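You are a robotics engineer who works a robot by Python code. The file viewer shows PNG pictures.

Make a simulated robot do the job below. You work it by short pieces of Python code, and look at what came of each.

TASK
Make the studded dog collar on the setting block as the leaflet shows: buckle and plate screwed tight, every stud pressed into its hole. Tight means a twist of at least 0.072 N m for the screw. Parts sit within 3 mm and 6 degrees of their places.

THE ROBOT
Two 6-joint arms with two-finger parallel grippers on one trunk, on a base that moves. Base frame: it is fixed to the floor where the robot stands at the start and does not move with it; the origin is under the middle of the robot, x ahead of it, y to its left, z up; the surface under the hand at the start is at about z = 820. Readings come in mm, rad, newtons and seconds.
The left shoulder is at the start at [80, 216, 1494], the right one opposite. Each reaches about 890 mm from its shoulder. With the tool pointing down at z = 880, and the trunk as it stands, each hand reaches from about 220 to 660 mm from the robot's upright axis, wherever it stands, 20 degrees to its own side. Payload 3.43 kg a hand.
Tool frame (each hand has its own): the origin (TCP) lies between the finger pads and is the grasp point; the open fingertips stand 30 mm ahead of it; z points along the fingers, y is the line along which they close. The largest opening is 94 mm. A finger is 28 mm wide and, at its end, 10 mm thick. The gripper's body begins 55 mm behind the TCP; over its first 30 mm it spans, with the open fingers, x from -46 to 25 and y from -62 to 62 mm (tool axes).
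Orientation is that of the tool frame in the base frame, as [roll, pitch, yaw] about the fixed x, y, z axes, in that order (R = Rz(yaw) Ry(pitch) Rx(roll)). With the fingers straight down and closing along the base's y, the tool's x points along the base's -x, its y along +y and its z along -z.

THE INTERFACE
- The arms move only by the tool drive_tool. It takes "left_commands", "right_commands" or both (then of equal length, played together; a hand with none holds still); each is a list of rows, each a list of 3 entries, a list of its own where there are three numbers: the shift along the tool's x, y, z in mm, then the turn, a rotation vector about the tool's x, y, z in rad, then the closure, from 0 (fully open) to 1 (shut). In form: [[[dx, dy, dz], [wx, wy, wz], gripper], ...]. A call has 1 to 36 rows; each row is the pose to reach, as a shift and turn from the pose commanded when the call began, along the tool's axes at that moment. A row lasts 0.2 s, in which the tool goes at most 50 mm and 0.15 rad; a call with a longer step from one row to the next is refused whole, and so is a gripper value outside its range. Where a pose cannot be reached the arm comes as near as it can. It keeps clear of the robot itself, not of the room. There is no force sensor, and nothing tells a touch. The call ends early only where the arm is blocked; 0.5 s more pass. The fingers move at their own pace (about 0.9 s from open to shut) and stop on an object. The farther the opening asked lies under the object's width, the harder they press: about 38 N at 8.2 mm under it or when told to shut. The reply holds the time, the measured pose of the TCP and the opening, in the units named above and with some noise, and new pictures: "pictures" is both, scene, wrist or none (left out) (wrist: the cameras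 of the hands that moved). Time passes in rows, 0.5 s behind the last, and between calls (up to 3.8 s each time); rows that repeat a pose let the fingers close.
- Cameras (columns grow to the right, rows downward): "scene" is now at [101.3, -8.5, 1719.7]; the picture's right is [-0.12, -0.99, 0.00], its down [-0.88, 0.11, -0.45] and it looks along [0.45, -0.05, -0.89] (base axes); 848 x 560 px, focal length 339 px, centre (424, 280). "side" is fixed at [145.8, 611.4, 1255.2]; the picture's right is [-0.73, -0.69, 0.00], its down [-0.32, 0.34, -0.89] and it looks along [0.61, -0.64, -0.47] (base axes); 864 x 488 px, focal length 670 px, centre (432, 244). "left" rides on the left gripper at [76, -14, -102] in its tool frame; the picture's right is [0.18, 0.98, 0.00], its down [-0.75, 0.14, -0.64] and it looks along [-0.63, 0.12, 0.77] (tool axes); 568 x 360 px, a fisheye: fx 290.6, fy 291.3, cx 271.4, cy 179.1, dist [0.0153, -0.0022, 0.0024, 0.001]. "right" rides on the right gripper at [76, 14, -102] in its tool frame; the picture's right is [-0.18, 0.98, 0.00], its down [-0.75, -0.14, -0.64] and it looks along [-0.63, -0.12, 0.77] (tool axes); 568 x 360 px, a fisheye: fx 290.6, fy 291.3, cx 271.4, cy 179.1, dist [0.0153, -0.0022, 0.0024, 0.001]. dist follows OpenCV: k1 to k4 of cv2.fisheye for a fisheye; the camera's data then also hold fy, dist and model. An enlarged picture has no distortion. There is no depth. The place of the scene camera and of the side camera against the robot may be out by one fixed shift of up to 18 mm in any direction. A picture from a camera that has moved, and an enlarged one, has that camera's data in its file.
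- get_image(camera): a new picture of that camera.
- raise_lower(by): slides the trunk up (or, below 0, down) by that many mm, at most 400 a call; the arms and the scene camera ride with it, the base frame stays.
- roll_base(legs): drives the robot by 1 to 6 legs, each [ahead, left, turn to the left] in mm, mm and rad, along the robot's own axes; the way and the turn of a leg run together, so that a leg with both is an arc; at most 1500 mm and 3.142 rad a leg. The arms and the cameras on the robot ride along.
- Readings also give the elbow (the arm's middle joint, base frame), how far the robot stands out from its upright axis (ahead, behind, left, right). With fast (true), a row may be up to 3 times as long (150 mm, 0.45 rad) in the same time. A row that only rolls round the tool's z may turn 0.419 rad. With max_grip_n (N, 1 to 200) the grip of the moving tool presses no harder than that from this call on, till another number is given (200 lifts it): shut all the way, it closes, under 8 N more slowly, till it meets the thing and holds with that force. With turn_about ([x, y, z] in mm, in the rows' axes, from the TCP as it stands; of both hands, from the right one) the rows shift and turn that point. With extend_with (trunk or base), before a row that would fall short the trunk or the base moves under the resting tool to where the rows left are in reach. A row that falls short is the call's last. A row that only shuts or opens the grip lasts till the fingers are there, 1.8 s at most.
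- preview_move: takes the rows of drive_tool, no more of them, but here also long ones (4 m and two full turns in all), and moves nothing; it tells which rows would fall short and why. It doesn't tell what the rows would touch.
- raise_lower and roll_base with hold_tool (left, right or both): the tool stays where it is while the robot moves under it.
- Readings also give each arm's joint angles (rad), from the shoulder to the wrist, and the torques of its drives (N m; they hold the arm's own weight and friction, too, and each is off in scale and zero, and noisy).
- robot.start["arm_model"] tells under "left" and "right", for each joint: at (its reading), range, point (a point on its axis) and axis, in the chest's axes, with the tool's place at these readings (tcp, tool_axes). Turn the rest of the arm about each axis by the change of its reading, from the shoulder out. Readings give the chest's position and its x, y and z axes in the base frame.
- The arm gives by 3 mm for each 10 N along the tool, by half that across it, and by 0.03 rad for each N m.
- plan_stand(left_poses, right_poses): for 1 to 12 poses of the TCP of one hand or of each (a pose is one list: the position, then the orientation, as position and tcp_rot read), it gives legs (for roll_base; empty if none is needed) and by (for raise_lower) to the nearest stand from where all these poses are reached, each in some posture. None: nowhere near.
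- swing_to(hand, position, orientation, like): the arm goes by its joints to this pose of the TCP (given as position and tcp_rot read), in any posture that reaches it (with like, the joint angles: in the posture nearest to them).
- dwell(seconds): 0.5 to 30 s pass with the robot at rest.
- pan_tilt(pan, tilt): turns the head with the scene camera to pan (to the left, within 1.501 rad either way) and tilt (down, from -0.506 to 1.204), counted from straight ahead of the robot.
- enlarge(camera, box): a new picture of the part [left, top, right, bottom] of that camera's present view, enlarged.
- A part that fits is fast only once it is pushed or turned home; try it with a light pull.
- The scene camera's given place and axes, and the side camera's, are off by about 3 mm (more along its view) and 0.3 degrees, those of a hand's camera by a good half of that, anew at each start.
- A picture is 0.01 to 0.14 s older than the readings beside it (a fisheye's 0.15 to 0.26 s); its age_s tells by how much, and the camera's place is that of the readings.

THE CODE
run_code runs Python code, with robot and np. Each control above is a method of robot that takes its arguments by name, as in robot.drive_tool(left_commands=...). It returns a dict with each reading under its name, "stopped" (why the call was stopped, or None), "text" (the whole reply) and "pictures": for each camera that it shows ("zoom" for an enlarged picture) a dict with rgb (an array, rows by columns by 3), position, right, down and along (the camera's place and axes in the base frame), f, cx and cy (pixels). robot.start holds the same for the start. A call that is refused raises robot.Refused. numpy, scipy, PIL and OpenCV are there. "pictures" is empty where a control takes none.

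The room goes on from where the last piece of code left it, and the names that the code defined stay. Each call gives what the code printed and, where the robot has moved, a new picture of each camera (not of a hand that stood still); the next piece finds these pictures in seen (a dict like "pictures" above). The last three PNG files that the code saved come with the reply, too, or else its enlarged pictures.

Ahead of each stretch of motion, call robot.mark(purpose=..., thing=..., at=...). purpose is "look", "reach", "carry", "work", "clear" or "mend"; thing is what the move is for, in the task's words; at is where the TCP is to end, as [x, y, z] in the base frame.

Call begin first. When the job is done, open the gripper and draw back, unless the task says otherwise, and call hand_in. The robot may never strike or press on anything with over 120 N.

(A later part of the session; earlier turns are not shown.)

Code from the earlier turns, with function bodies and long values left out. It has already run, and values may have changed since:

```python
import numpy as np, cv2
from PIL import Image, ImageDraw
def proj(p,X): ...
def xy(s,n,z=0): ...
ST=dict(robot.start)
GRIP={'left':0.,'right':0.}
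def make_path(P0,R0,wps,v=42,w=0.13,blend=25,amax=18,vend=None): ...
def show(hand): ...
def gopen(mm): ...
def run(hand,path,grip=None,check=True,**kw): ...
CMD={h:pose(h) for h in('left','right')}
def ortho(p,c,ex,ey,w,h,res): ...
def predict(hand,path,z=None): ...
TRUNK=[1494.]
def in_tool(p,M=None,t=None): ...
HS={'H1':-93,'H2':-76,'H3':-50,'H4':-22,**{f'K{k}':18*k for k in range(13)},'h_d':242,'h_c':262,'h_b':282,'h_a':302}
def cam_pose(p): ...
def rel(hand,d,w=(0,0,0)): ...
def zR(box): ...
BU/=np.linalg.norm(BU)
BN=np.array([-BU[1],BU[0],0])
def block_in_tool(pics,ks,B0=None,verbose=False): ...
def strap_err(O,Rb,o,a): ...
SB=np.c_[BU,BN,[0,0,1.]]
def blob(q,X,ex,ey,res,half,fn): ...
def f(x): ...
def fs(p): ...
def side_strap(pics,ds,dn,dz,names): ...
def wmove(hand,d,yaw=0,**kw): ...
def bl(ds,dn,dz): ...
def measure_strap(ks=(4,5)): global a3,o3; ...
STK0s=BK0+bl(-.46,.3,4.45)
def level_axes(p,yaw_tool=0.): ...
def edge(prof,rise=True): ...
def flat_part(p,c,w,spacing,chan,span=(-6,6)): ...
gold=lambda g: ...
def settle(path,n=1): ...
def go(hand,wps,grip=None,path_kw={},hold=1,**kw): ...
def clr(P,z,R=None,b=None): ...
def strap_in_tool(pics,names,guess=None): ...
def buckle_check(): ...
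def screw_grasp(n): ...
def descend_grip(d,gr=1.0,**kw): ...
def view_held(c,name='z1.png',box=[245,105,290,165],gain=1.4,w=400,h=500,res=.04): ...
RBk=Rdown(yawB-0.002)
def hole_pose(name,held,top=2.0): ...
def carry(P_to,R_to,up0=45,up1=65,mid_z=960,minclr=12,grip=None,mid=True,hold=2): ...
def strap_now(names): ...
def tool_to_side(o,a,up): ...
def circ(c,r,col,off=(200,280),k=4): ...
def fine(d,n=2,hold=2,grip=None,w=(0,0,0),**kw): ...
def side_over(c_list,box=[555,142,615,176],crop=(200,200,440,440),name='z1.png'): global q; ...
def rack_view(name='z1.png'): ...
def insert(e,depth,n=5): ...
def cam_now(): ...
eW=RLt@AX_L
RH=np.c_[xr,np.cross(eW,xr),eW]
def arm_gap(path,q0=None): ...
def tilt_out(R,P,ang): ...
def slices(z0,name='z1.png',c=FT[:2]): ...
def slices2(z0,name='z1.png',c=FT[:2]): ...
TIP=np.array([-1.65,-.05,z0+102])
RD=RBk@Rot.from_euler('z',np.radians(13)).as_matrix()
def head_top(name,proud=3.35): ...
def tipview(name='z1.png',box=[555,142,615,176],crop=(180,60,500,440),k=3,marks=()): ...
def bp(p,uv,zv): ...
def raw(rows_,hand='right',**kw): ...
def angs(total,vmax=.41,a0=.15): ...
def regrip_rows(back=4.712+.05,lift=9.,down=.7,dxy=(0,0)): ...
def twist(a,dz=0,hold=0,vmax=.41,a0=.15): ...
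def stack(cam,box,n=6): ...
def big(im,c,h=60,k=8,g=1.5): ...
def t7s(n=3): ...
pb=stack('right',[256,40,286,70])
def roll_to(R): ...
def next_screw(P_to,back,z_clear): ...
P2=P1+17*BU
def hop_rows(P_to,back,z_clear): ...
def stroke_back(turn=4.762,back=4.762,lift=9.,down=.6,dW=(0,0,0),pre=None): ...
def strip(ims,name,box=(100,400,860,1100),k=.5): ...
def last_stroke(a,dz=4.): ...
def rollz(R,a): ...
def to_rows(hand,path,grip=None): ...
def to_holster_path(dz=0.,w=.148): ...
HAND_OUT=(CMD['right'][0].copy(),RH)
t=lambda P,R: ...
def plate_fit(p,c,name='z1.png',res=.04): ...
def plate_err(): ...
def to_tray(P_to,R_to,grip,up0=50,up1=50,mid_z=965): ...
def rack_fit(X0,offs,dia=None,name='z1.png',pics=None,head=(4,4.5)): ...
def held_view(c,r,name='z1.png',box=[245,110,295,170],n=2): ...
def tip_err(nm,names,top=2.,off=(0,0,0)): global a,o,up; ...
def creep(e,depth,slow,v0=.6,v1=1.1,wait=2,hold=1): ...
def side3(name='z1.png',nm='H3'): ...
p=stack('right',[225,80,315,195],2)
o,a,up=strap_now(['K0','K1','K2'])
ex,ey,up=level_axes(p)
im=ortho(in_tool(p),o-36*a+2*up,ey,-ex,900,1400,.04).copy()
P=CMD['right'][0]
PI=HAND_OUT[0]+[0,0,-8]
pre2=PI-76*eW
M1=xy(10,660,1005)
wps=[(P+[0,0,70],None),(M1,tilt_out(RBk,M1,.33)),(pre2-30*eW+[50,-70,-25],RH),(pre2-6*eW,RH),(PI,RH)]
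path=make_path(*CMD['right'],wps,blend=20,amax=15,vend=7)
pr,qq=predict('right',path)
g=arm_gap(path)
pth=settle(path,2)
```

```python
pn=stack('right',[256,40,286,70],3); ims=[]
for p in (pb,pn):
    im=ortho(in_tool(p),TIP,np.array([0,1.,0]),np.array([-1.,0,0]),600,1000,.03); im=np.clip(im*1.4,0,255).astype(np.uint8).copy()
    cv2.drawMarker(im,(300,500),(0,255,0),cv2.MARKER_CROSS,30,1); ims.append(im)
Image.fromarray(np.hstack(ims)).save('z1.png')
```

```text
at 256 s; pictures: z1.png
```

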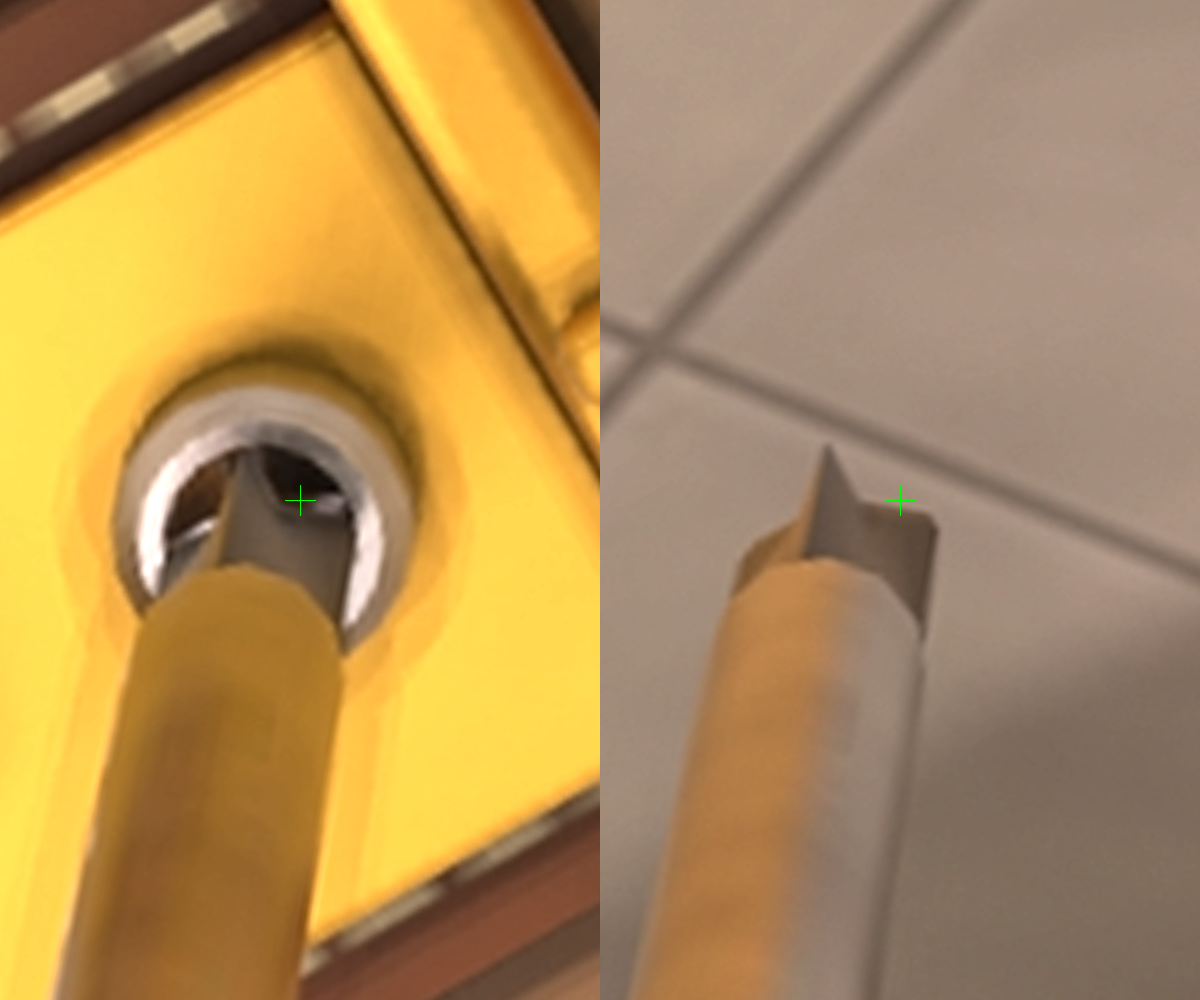

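```python
TIP=np.array([-1.5,-1.6,181.2])
PN3=P2-.7*BN+26*BU; PN3[2]=1033.; PD=PN3+[0,0,13]
P=CMD['right'][0]; M2=xy(10,650,1068)
wps=[(P+RH@[55,0,-26],RH),(M2,tilt_out(RD,M2,.3)),(PD+[0,0,28],RD),(PD,RD)]
path=make_path(*CMD['right'],wps,blend=20,amax=14,vend=8); pr,qq=predict('right',path); g=arm_gap(path)
print(len(path),min(c_[0] for c_ in pr),min(x[2] for x in g),[round((P_+R_@TIP)[2]) for P_,R_ in path])
robot.mark(purpose="carry",thing="screwdriver",at=[float(x) for x in PD])
run('right',settle(path,3)); show('right')
def bit_aim(nm,proud=3.1):
    p=stack('right',[245,20,305,80],2); Pc,Rc=cam_pose(p); ex,ey,up=level_axes(p)
    o,a,up=strap_in_tool([zR([200,0,330,110]),zR([150,0,350,80])],['K0','K1'])
    h=o+HS[nm]*a+(2+proud+4)*up; print('head top - tip',h-TIP)
    im=np.clip(ortho(in_tool(p),h,ey,-ex,600,800,.03)*1.3,0,255).astype(np.uint8).copy(); cv2.circle(im,(300,400),int(3.45/.03),(0,255,0),1)
    Image.fromarray(im).save('z2.png'); return h-TIP
TB=dict(box=[570,135,630,169],crop=(200,40,600,440),k=2)
tipview('z1.png',**TB)
Image.fromarray(zR([215,0,335,120])['rgb']).save('z3.png')
e=bit_aim('H3')
```

```text
21 68 -1.93 [911, 907, 901, 898, 895, 892, 891, 890, 889, 890, 891, 892, 895, 894, 893, 892, 892, 892, 883, 870, 865]
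right P [ 658.5 -331.3 1042.6] err [-1.75 -0.37 -3.4 ] mrad [ 2.99 -0.63  2.13] open 32.5 q [0.89, 0.586, 0.0, 1.258, 0.002, -1.843, -1.541] chest z 1478.1 t 260.5
holes ['K0', 'K0', 'K1'] rms 0.027 turn [-2.37 -0.01] K0 world [ 653.81 -379.59  847.16]
head top - tip [-0.21 -1.95  5.18]
at 261 s; pictures: scene, right, side, z1.png, z3.png, z2.png
```

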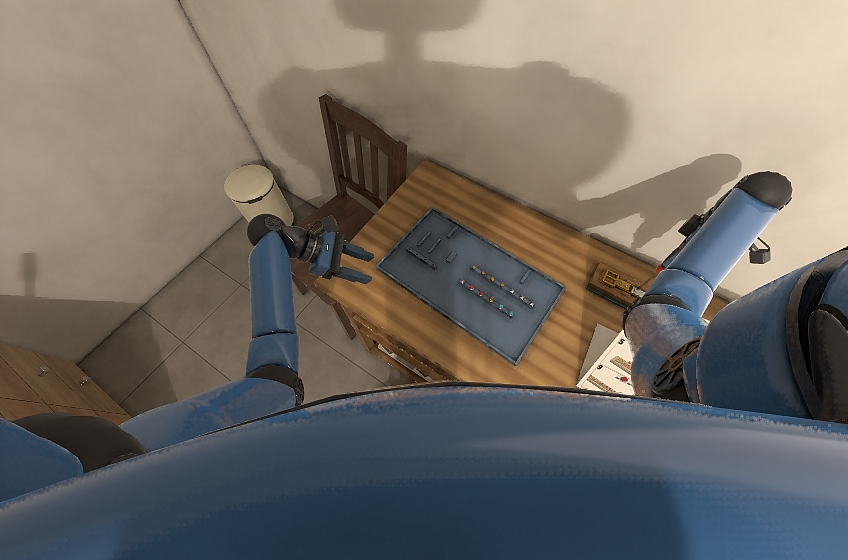

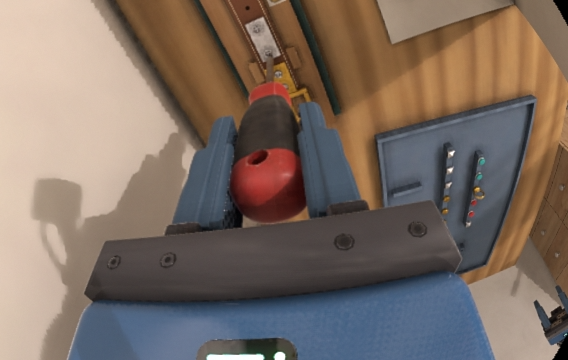

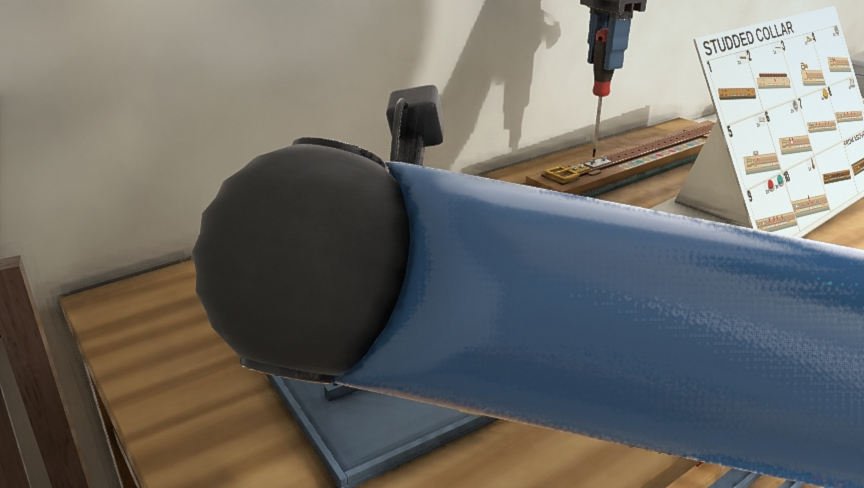

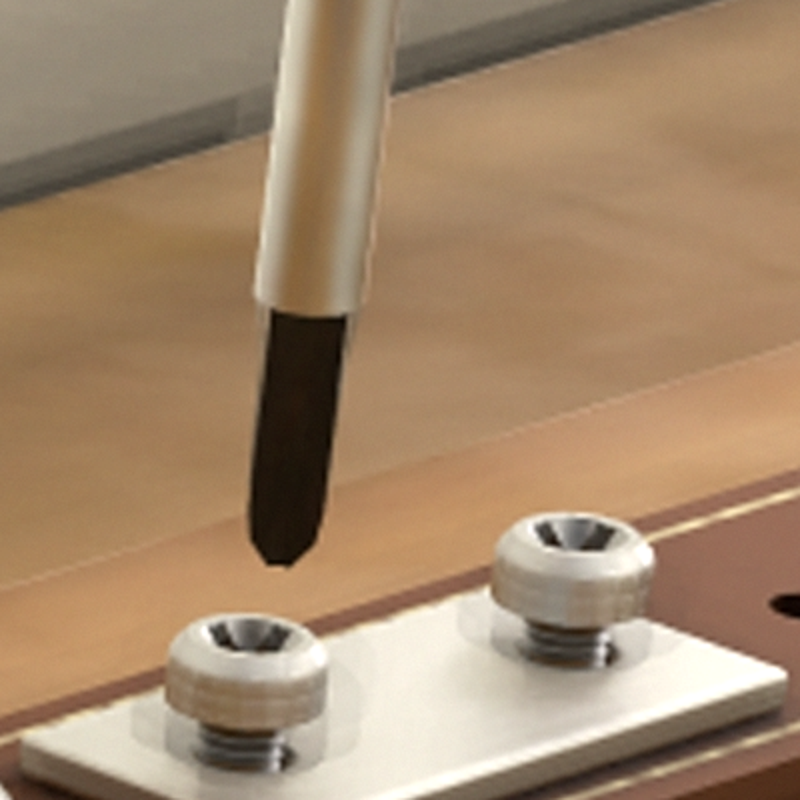

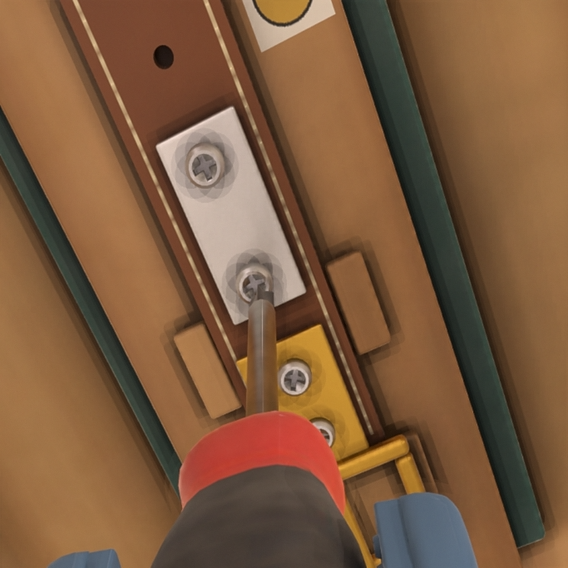

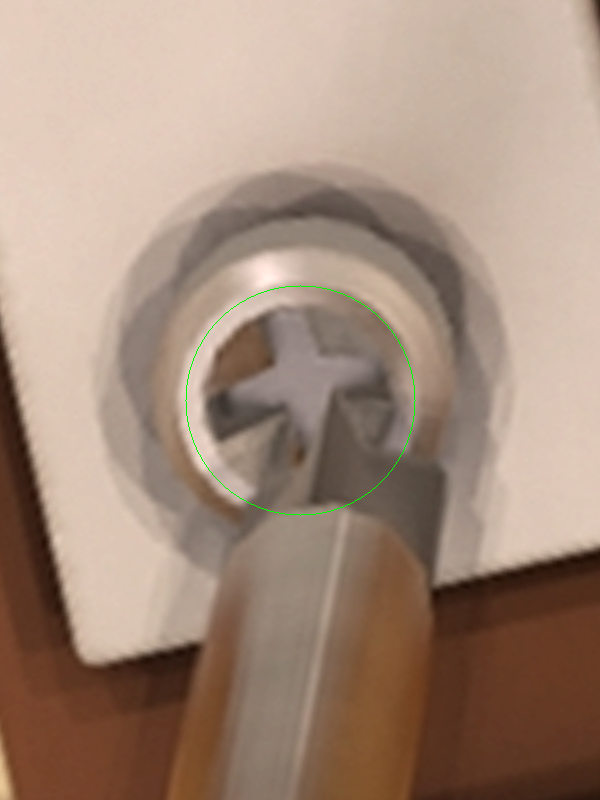

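```python
robot.mark(purpose="work",thing="plate screw",at=[float(x) for x in CMD['right'][0]+[0,0,-10.7]])
raw([((-.2,-1.8,1.5),0),((-.2,-1.8,4),0),((-.2,-1.8,7.5),0),((-.2,-1.8,10.5),0)])
zs,q,ia=tipview('z1.png',**TB)
```

```text
right P [ 661.3 -332.5 1034. ] err [-0.69 -1.05 -1.5 ] mrad [ 2.99 -0.63  2.13] open 32.5 q [0.89, 0.593, 0.0, 1.216, 0.002, -1.812, -1.541] chest z 1480.1 t 261.7
[0.24, 16.16, 1.6, 7.58, 0.01, 0.22, -0.02]
at 262 s; pictures: scene, right, side, z1.png
```

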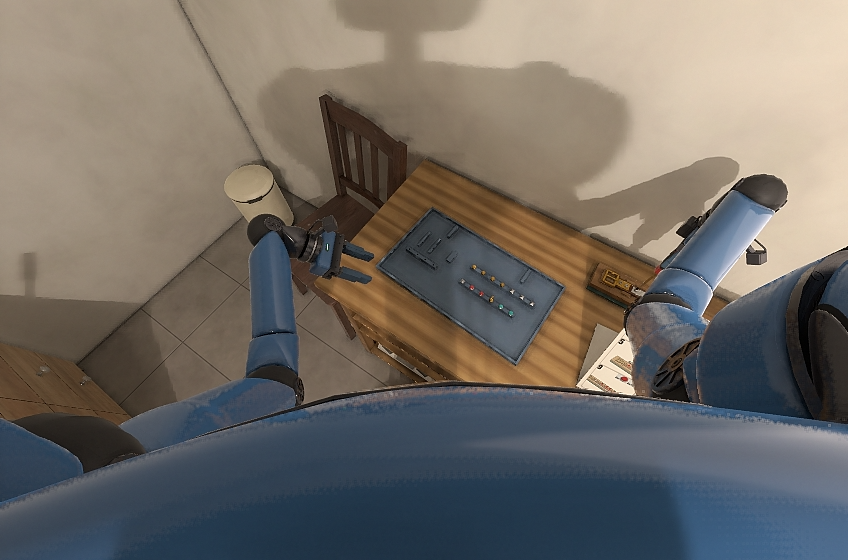

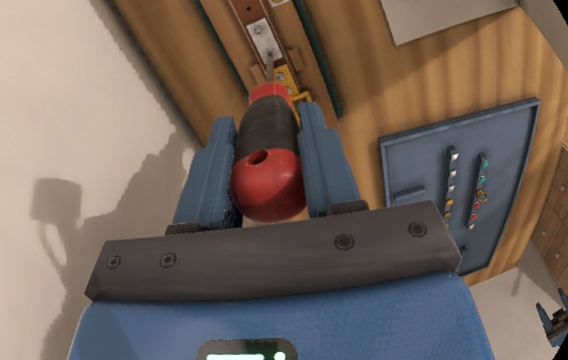

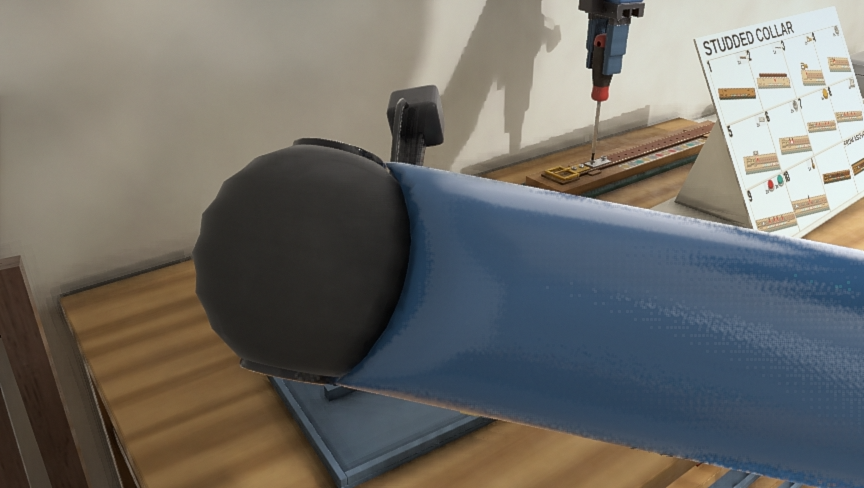

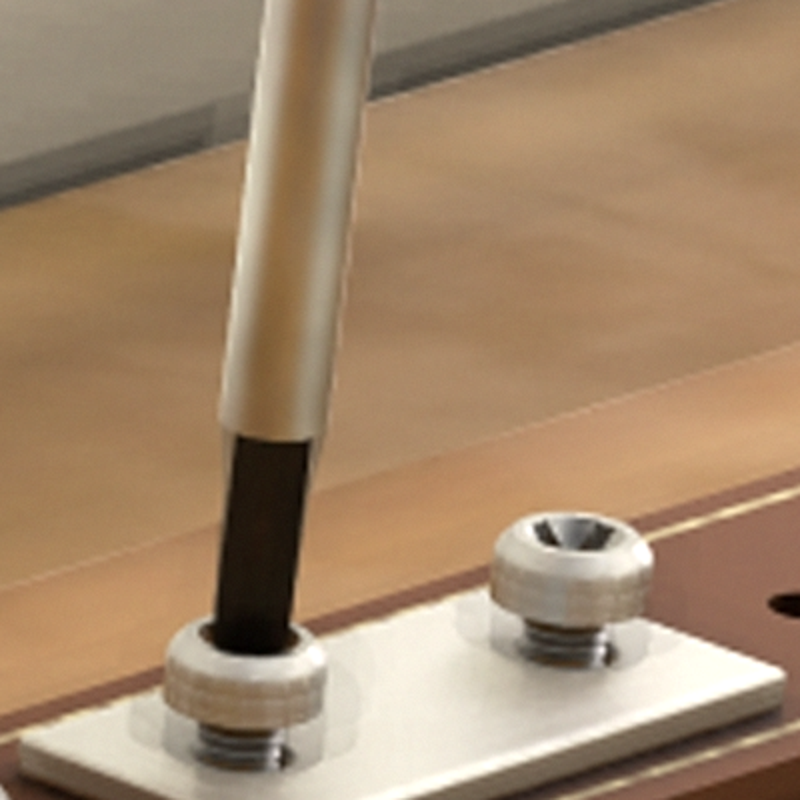

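```python
PN3=CMD['right'][0]+[0,0,-1.6]-.6*BN
raw(stroke_back(turn=4.36,pre=PN3)); TURN=[4.36-.05]
zs,q,ia=tipview(None,**TB)
raw(stroke_back()); TURN[0]+=4.712
zs,q,ib=tipview(None,**TB)
strip([ia,ib],'z1.png',box=(0,380,800,800),k=.8)
```

```text
right P [ 661.1 -332.4 1033.5] err [-0.3  -1.05  0.2 ] mrad [ 2.   -2.6  -0.87] open 32.5 q [0.89, 0.593, 0.0, 1.216, 0.002, -1.808, -1.941] chest z 1480.1 t 268.6
[0.44, 15.5, 1.64, 7.31, -0.05, 0.21, -0.06]
right P [ 659.1 -331.3 1034. ] err [-2.3   0.05  1.3 ] mrad [ 2.98 -7.6  -1.88] open 32.5 q [0.894, 0.588, 0.0, 1.22, 0.007, -1.805, -1.941] chest z 1479.6 t 275.3
[0.6, 14.35, 1.74, 6.01, -0.07, -0.12, -0.09]
at 275 s; pictures: scene, right, side, z1.png
```

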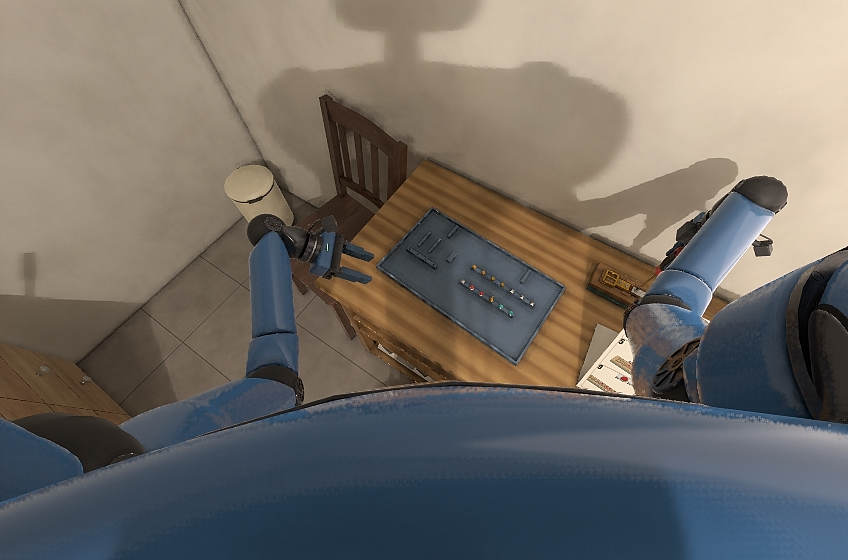

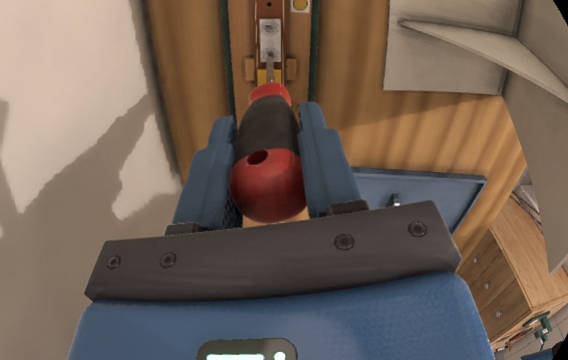

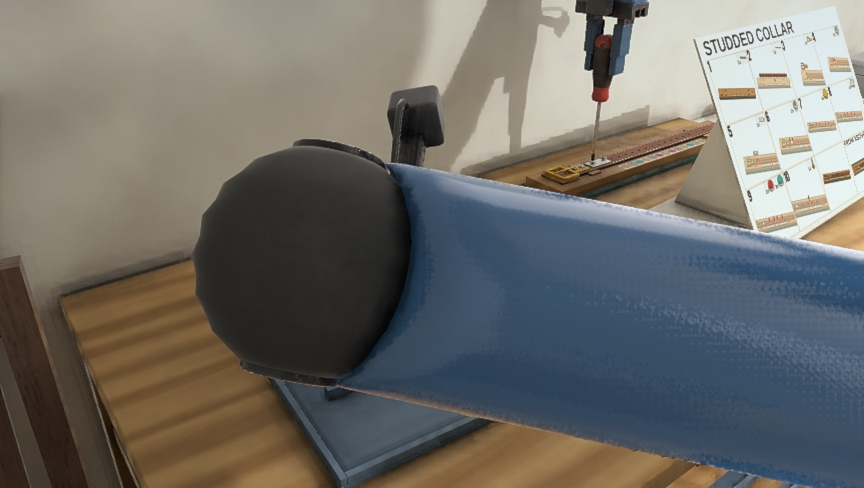

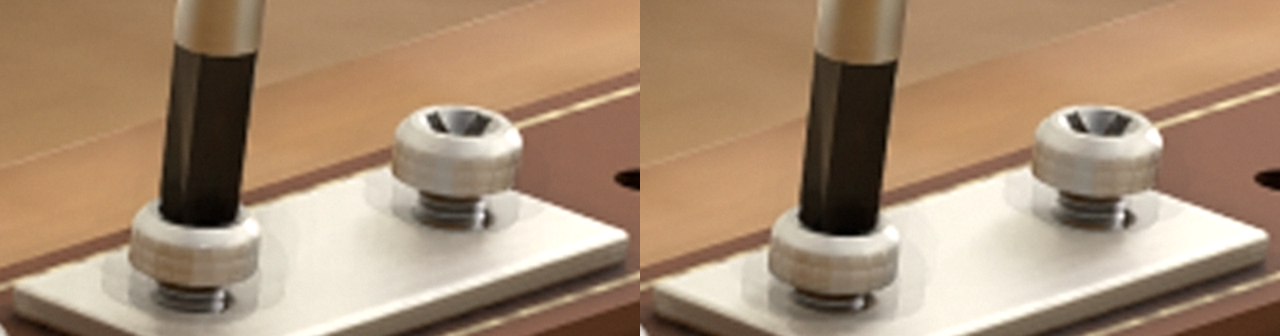

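```python
raw(stroke_back()); TURN[0]+=4.712
zs,q,ia=tipview(None,**TB)
raw(stroke_back()); TURN[0]+=4.712
zs,q,ib=tipview(None,**TB)
strip([ia,ib],'z1.png',box=(0,380,800,800),k=.8); print(np.degrees(TURN[0]))
def head_gap(nm,name='z2.png'):
    zs=stack('side',[570,140,630,174],3); c=proj(fs(zs),STK0s+SB@[HS[nm],0,4]).astype(int)
    Image.fromarray(big(zs['rgb'],c,70,7,1.2)).save(name); return zs
head_gap('H3')
```

```text
right P [ 660.2 -333.3 1032.6] err [-1.2  -1.95  0.5 ] mrad [ 6.99 -3.61 -2.88] open 32.5 q [0.894, 0.593, 0.0, 1.208, 0.005, -1.803, -1.941] chest z 1479.6 t 282.1
[0.25, 14.75, 1.68, 6.26, -0.27, 0.41, -0.06]
right P [ 660.3 -332.6 1032. ] err [-1.1  -1.25  0.5 ] mrad [ 0.99 -2.6  -2.87] open 32.5 q [0.892, 0.592, 0.0, 1.21, 0.003, -1.801, -1.941] chest z 1479.6 t 288.8
[0.62, 14.26, 1.61, 6.19, -0.22, -0.14, -0.05]
1056.8779488983164
at 289 s; pictures: scene, side, z1.png, z2.png
```

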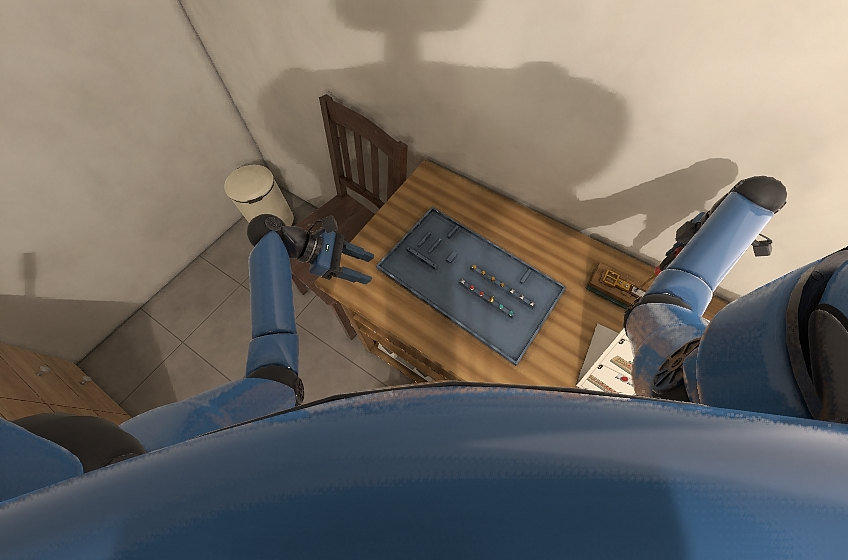

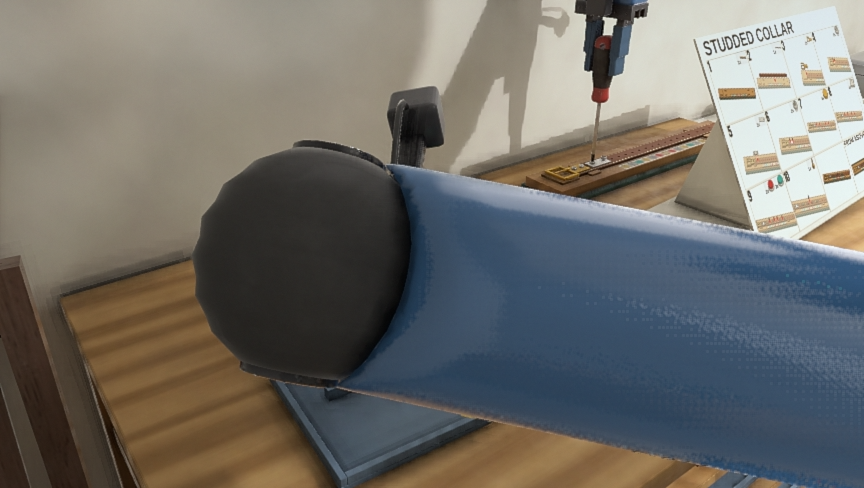

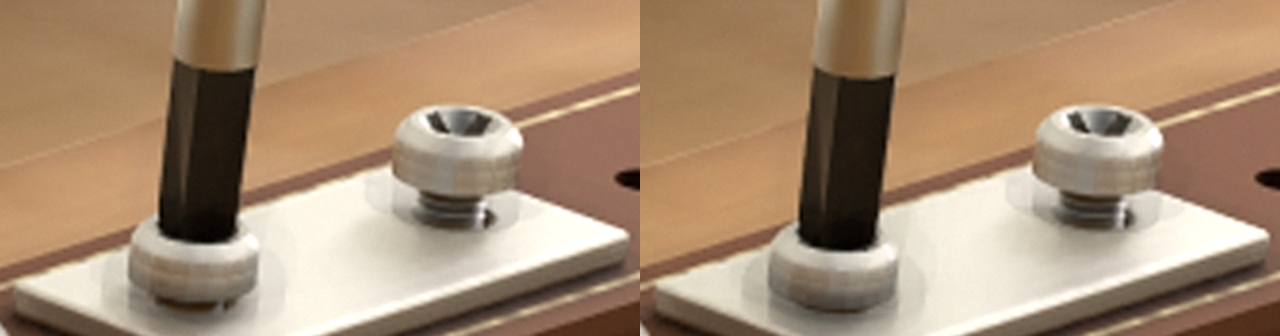

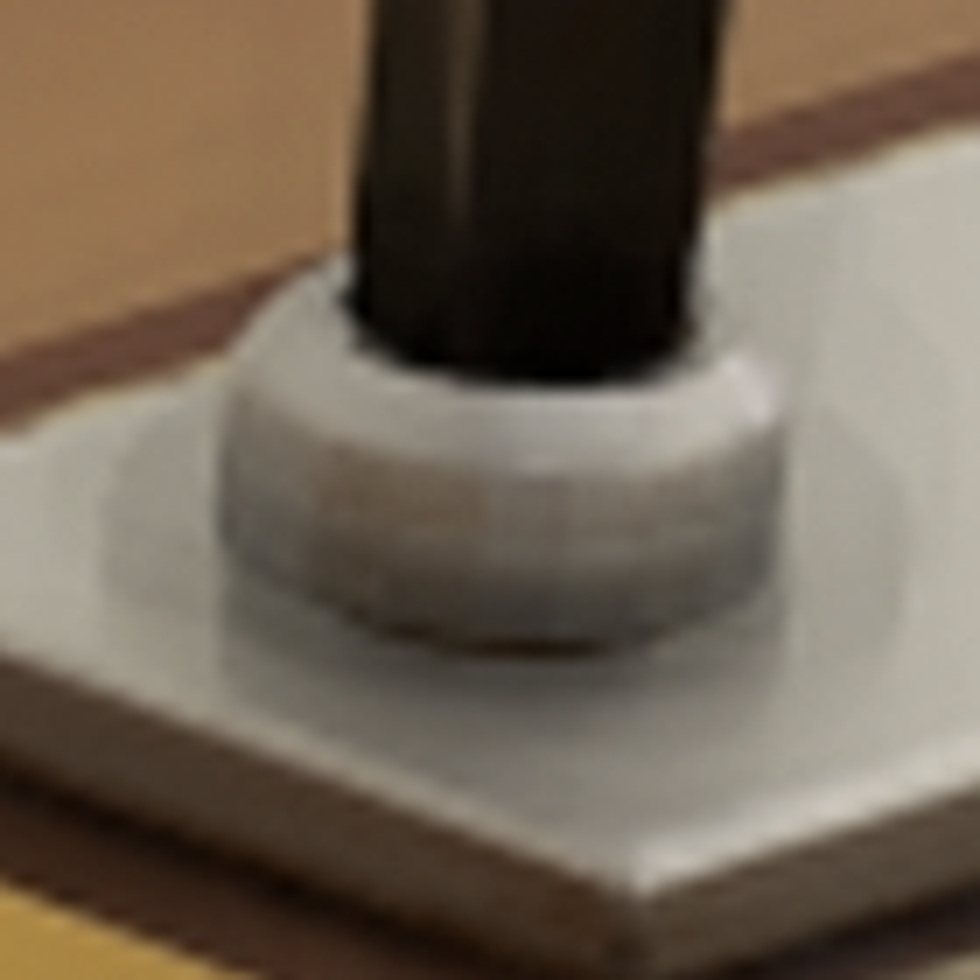

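```python
raw(stroke_back(turn=3.19,back=3.19,down=.4)); TURN[0]+=3.14
last_stroke(np.radians(1455)-TURN[0]+.03,dz=5.)
tq=t7s(2)
head_gap('H3')
```

```text
right P [ 659.8 -332.1 1031.2] err [-1.6  -0.75  0.1 ] mrad [-1.   -2.59 -0.87] open 32.5 q [0.89, 0.59, 0.0, 1.213, 0.0, -1.801, -1.939] chest z 1479.6 t 294.0
[0.3, 13.98, 1.75, 6.41, -0.05, 0.1, -0.09]
right P [ 660.4 -332.9 1031. ] err [-1.   -1.55  4.9 ] mrad [ 0.37 -1.1   7.48] open 32.5 q [0.89, 0.597, 0.0, 1.199, 0.0, -1.798, 1.908] chest z 1477.6 t 297.3
[0.35, 10.92, 1.57, 3.93, -0.11, 0.45, 0.14]
turned 1455.0
t7 [0.14, 0.12, 0.07] mean over zero 0.16
at 298 s; pictures: scene, right, side, z2.png
```

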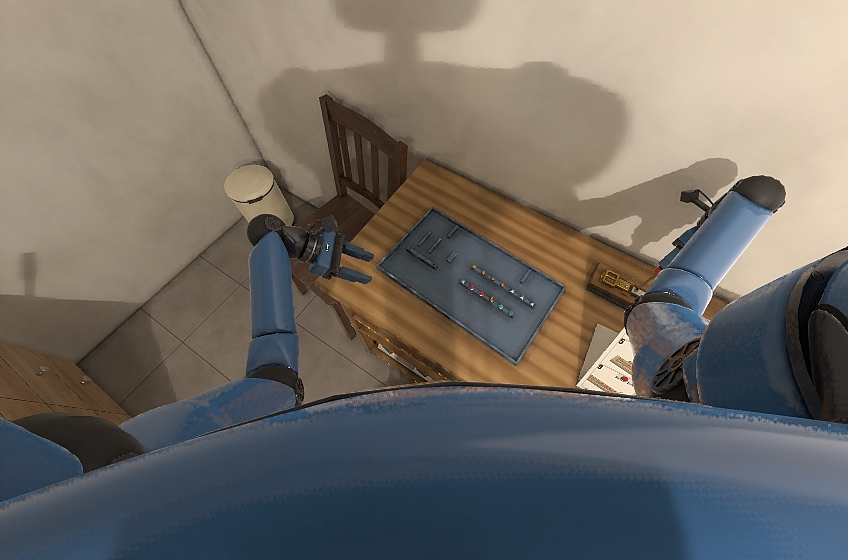

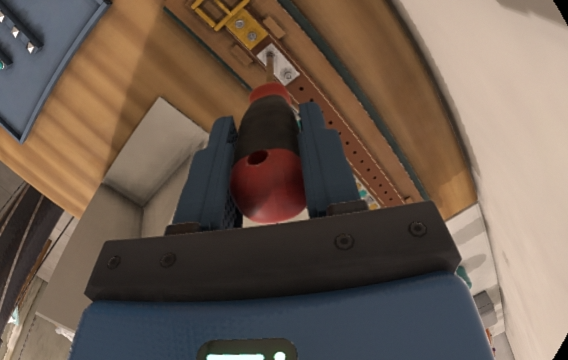

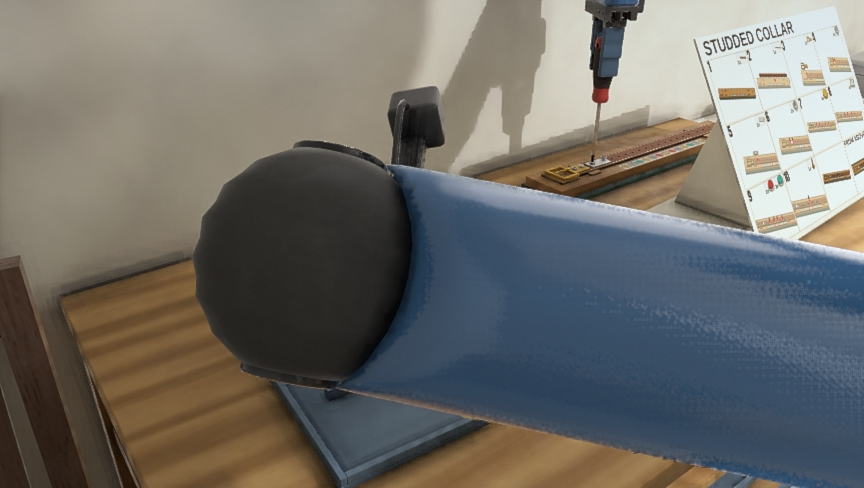

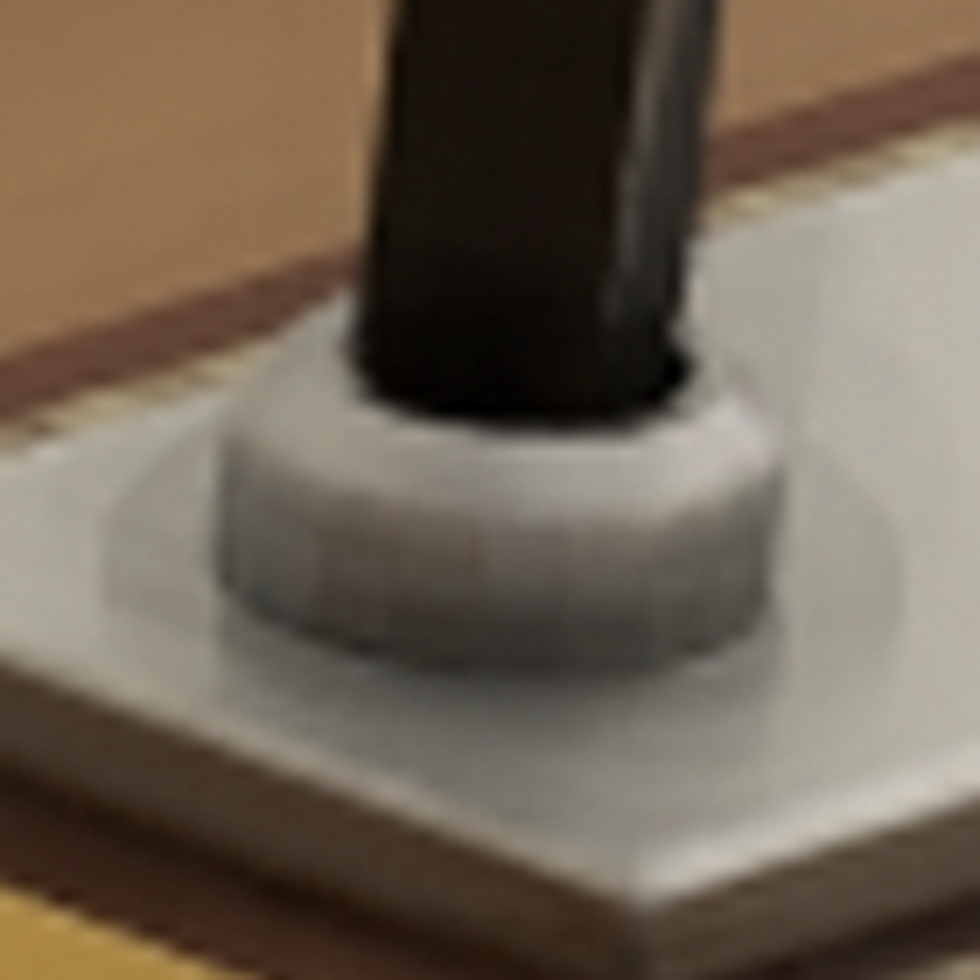

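```python
PN4=PN3+28*BU
REL=[((0,0,-2),-.03),((0,0,-5),-.04),((0,0,-7.5),-.04),((0,0,-10),-.04),((0,0,-14),-.04)]
b=roll_to(RD); b=b-2*np.pi if b>0 else b; print(b)
rows=hop_rows(PN4,b+.04,PN4[2]+10.5)[1:]
rows=REL+[(d,a-.04) for d,a in rows]
for d,a in rows: print(np.round(d,1),round(a,2))
robot.mark(purpose="work",thing="plate screw",at=[float(x) for x in PN4])
raw(rows)
zs,q,ia=tipview('z1.png',**TB)
```

```text
-3.4565406165175934
[ 0  0 -2] -0.03
[ 0  0 -5] -0.04
[ 0.   0.  -7.5] -0.04
[  0   0 -10] -0.04
[  0   0 -14] -0.04
[  0.    0.  -18.3] -0.04
[ -7.2   4.3 -18.3] -0.18
[-18.   10.9 -18.3] -0.32
[-24.   14.5 -18.3] -0.46
[-24.   14.5 -18.3] -0.87
[-24.   14.5 -18.3] -1.27
[-24.   14.5 -18.3] -1.68
[-24.   14.5 -18.3] -2.09
[-24.   14.5 -18.3] -2.49
[-24.   14.5 -18.3] -2.9
[-24.   14.5 -18.3] -3.31
[-24.   14.5 -18.3] -3.46
[-24.   14.5 -15.1] -3.46
[-24.   14.5 -10.4] -3.46
[-24.   14.5  -7.8] -3.46
right P [ 656.4 -360.  1034.8] err [-0.14 -1.08  0.9 ] mrad [-0.29  1.86 -2.87] open 32.5 q [0.941, 0.618, 0.0, 1.173, 0.002, -1.794, -1.587] chest z 1479.6 t 302.7
[0.85, 15.14, 1.6, 5.84, -0.18, 0.25, -0.12]
at 303 s; pictures: scene, right, side, z1.png
```

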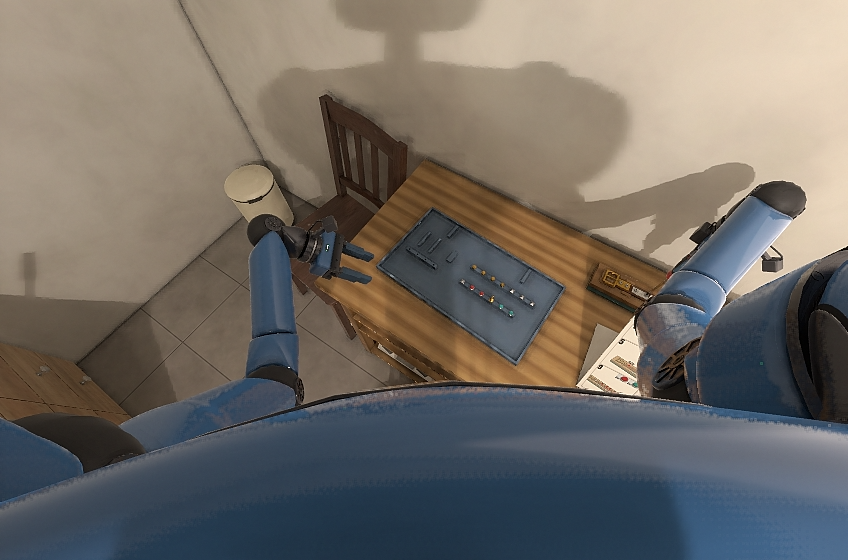

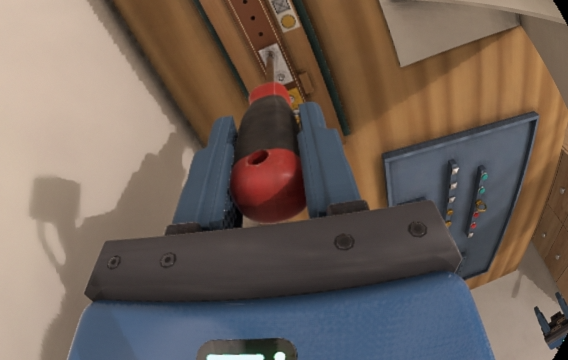

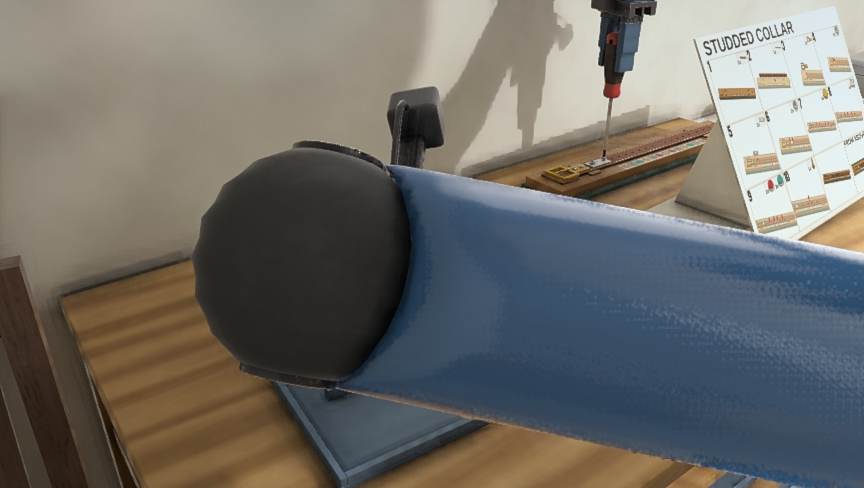

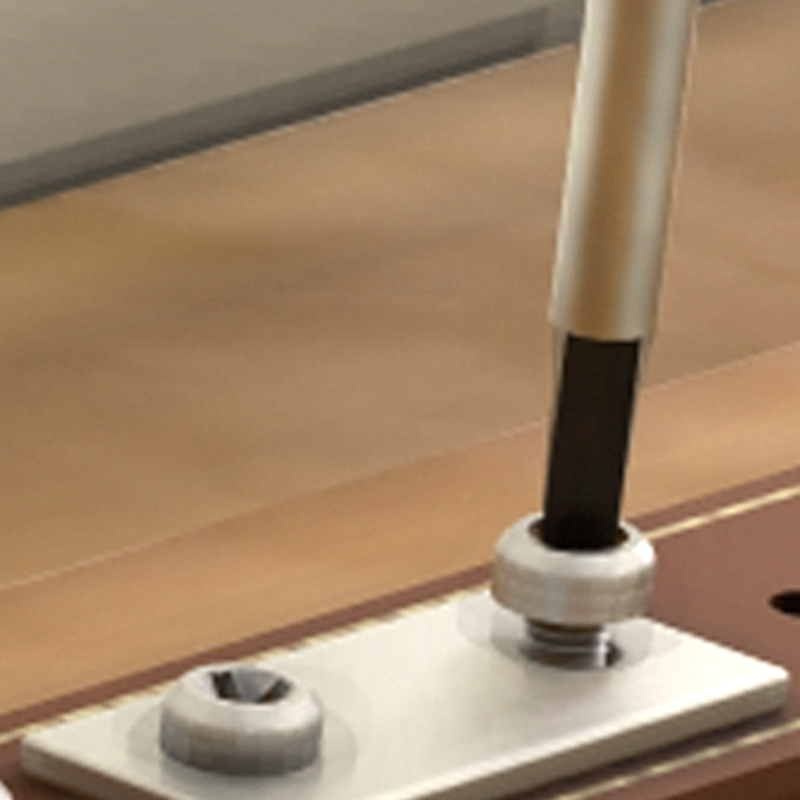

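```python
raw(stroke_back(turn=4.41,dW=-.5*BN)); TURN=[4.41-.05]; ims=[tipview(None,**TB)[2]]
for i in range(3):
    assert ST['right_joint torques'][1]<16.5
    raw(stroke_back()); TURN[0]+=4.712; ims.append(tipview(None,**TB)[2])
strip(ims,'z1.png',box=(400,300,800,760),k=.8); print(np.degrees(TURN[0]))
```

```text
right P [ 652.9 -358.1 1033.7] err [-3.14  0.73  0.4 ] mrad [-3.49 -9.42 -0.86] open 32.5 q [0.939, 0.602, 0.0, 1.197, 0.0, -1.792, -1.941] chest z 1479.7 t 309.3
[0.62, 14.65, 1.67, 6.17, -0.22, -0.18, -0.04]
right P [ 655.1 -359.6 1032.6] err [-0.94 -0.77 -0.1 ] mrad [-0.08 -1.59 -3.87] open 32.5 q [0.941, 0.613, 0.0, 1.18, 0.0, -1.791, -1.939] chest z 1479.7 t 316.1
[-0.2, 14.35, 1.7, 6.17, -0.18, 0.06, -0.12]
right P [ 654.2 -359.3 1032.9] err [-1.84 -0.47  0.8 ] mrad [-2.29 -5.48 -2.87] open 32.5 q [0.941, 0.607, 0.0, 1.185, 0.002, -1.789, -1.941] chest z 1479.7 t 322.9
[0.53, 13.8, 1.66, 6.13, -0.06, -0.12, -0.09]
right P [ 654.3 -360.3 1032.3] err [-1.74 -1.47  0.8 ] mrad [-2.03 -0.49  1.13] open 32.5 q [0.939, 0.614, 0.0, 1.173, -0.002, -1.787, -1.944] chest z 1479.6 t 329.7
[0.18, 15.73, 1.68, 7.09, -0.13, 0.15, -0.05]
1059.7427378739706
at 330 s; pictures: scene, right, side, z1.png
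```

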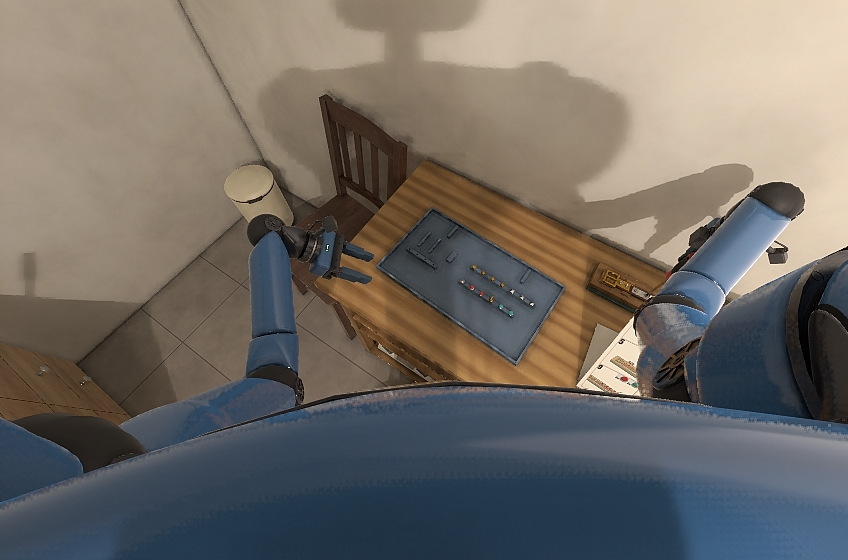

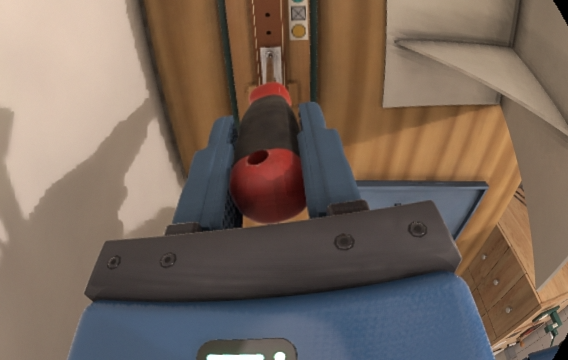

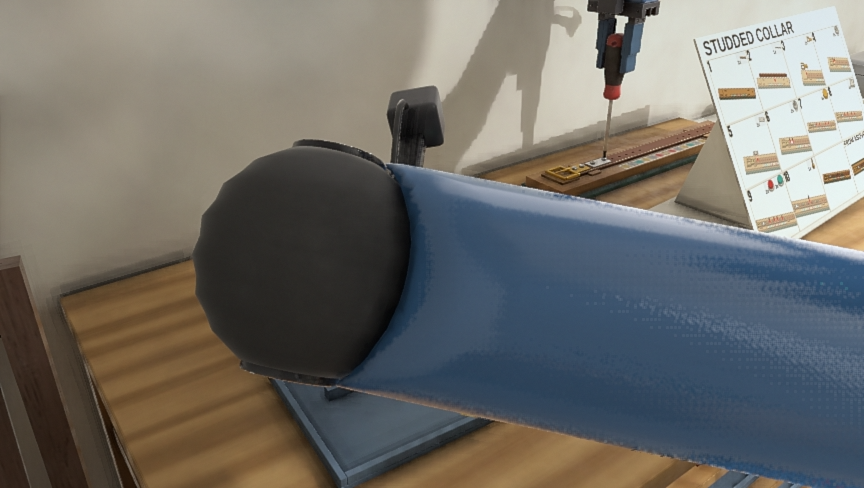

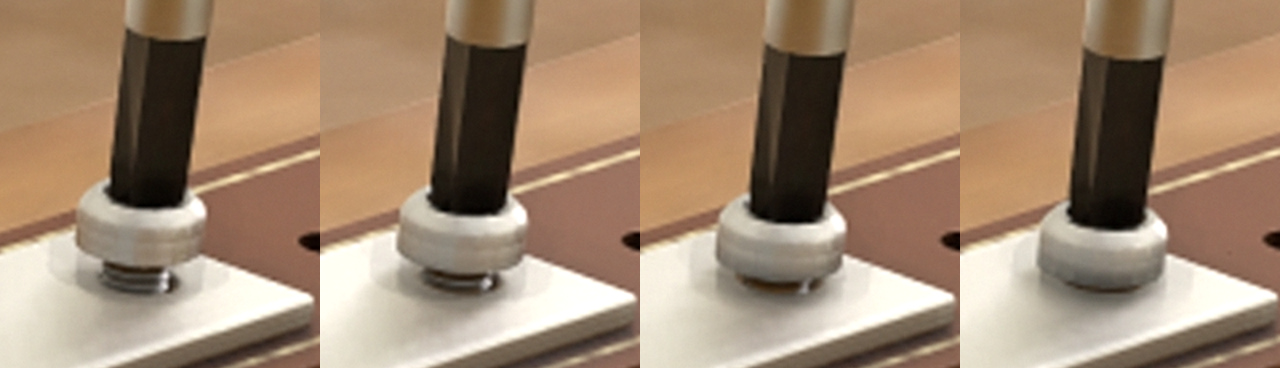

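```python
raw(stroke_back(turn=3.19,back=3.19,down=.5)); TURN[0]+=3.14
last_stroke(np.radians(1455)-TURN[0]+.03,dz=5.)
tq=t7s(2)
head_gap('H4')
```

```text
right P [ 654.  -359.8 1032.4] err [-2.04 -0.97  1.4 ] mrad [-1.03 -0.54 -1.87] open 32.5 q [0.939, 0.611, 0.0, 1.175, 0.0, -1.785, -1.937] chest z 1479.7 t 334.9
[0.01, 14.16, 1.59, 6.25, -0.16, 0.03, -0.14]
right P [ 655.6 -360.5 1031.9] err [-0.44 -1.67  5.9 ] mrad [ 1.43 -5.99  8.47] open 32.5 q [0.942, 0.609, 0.0, 1.176, 0.003, -1.78, 1.857] chest z 1478.2 t 338.3
[-0.14, 10.42, 1.67, 2.97, 0.08, 0.34, 0.11]
turned 1455.0
t7 [0.11, 0.05, 0.08] mean over zero 0.13
at 339 s; pictures: scene, right, side, z2.png
```

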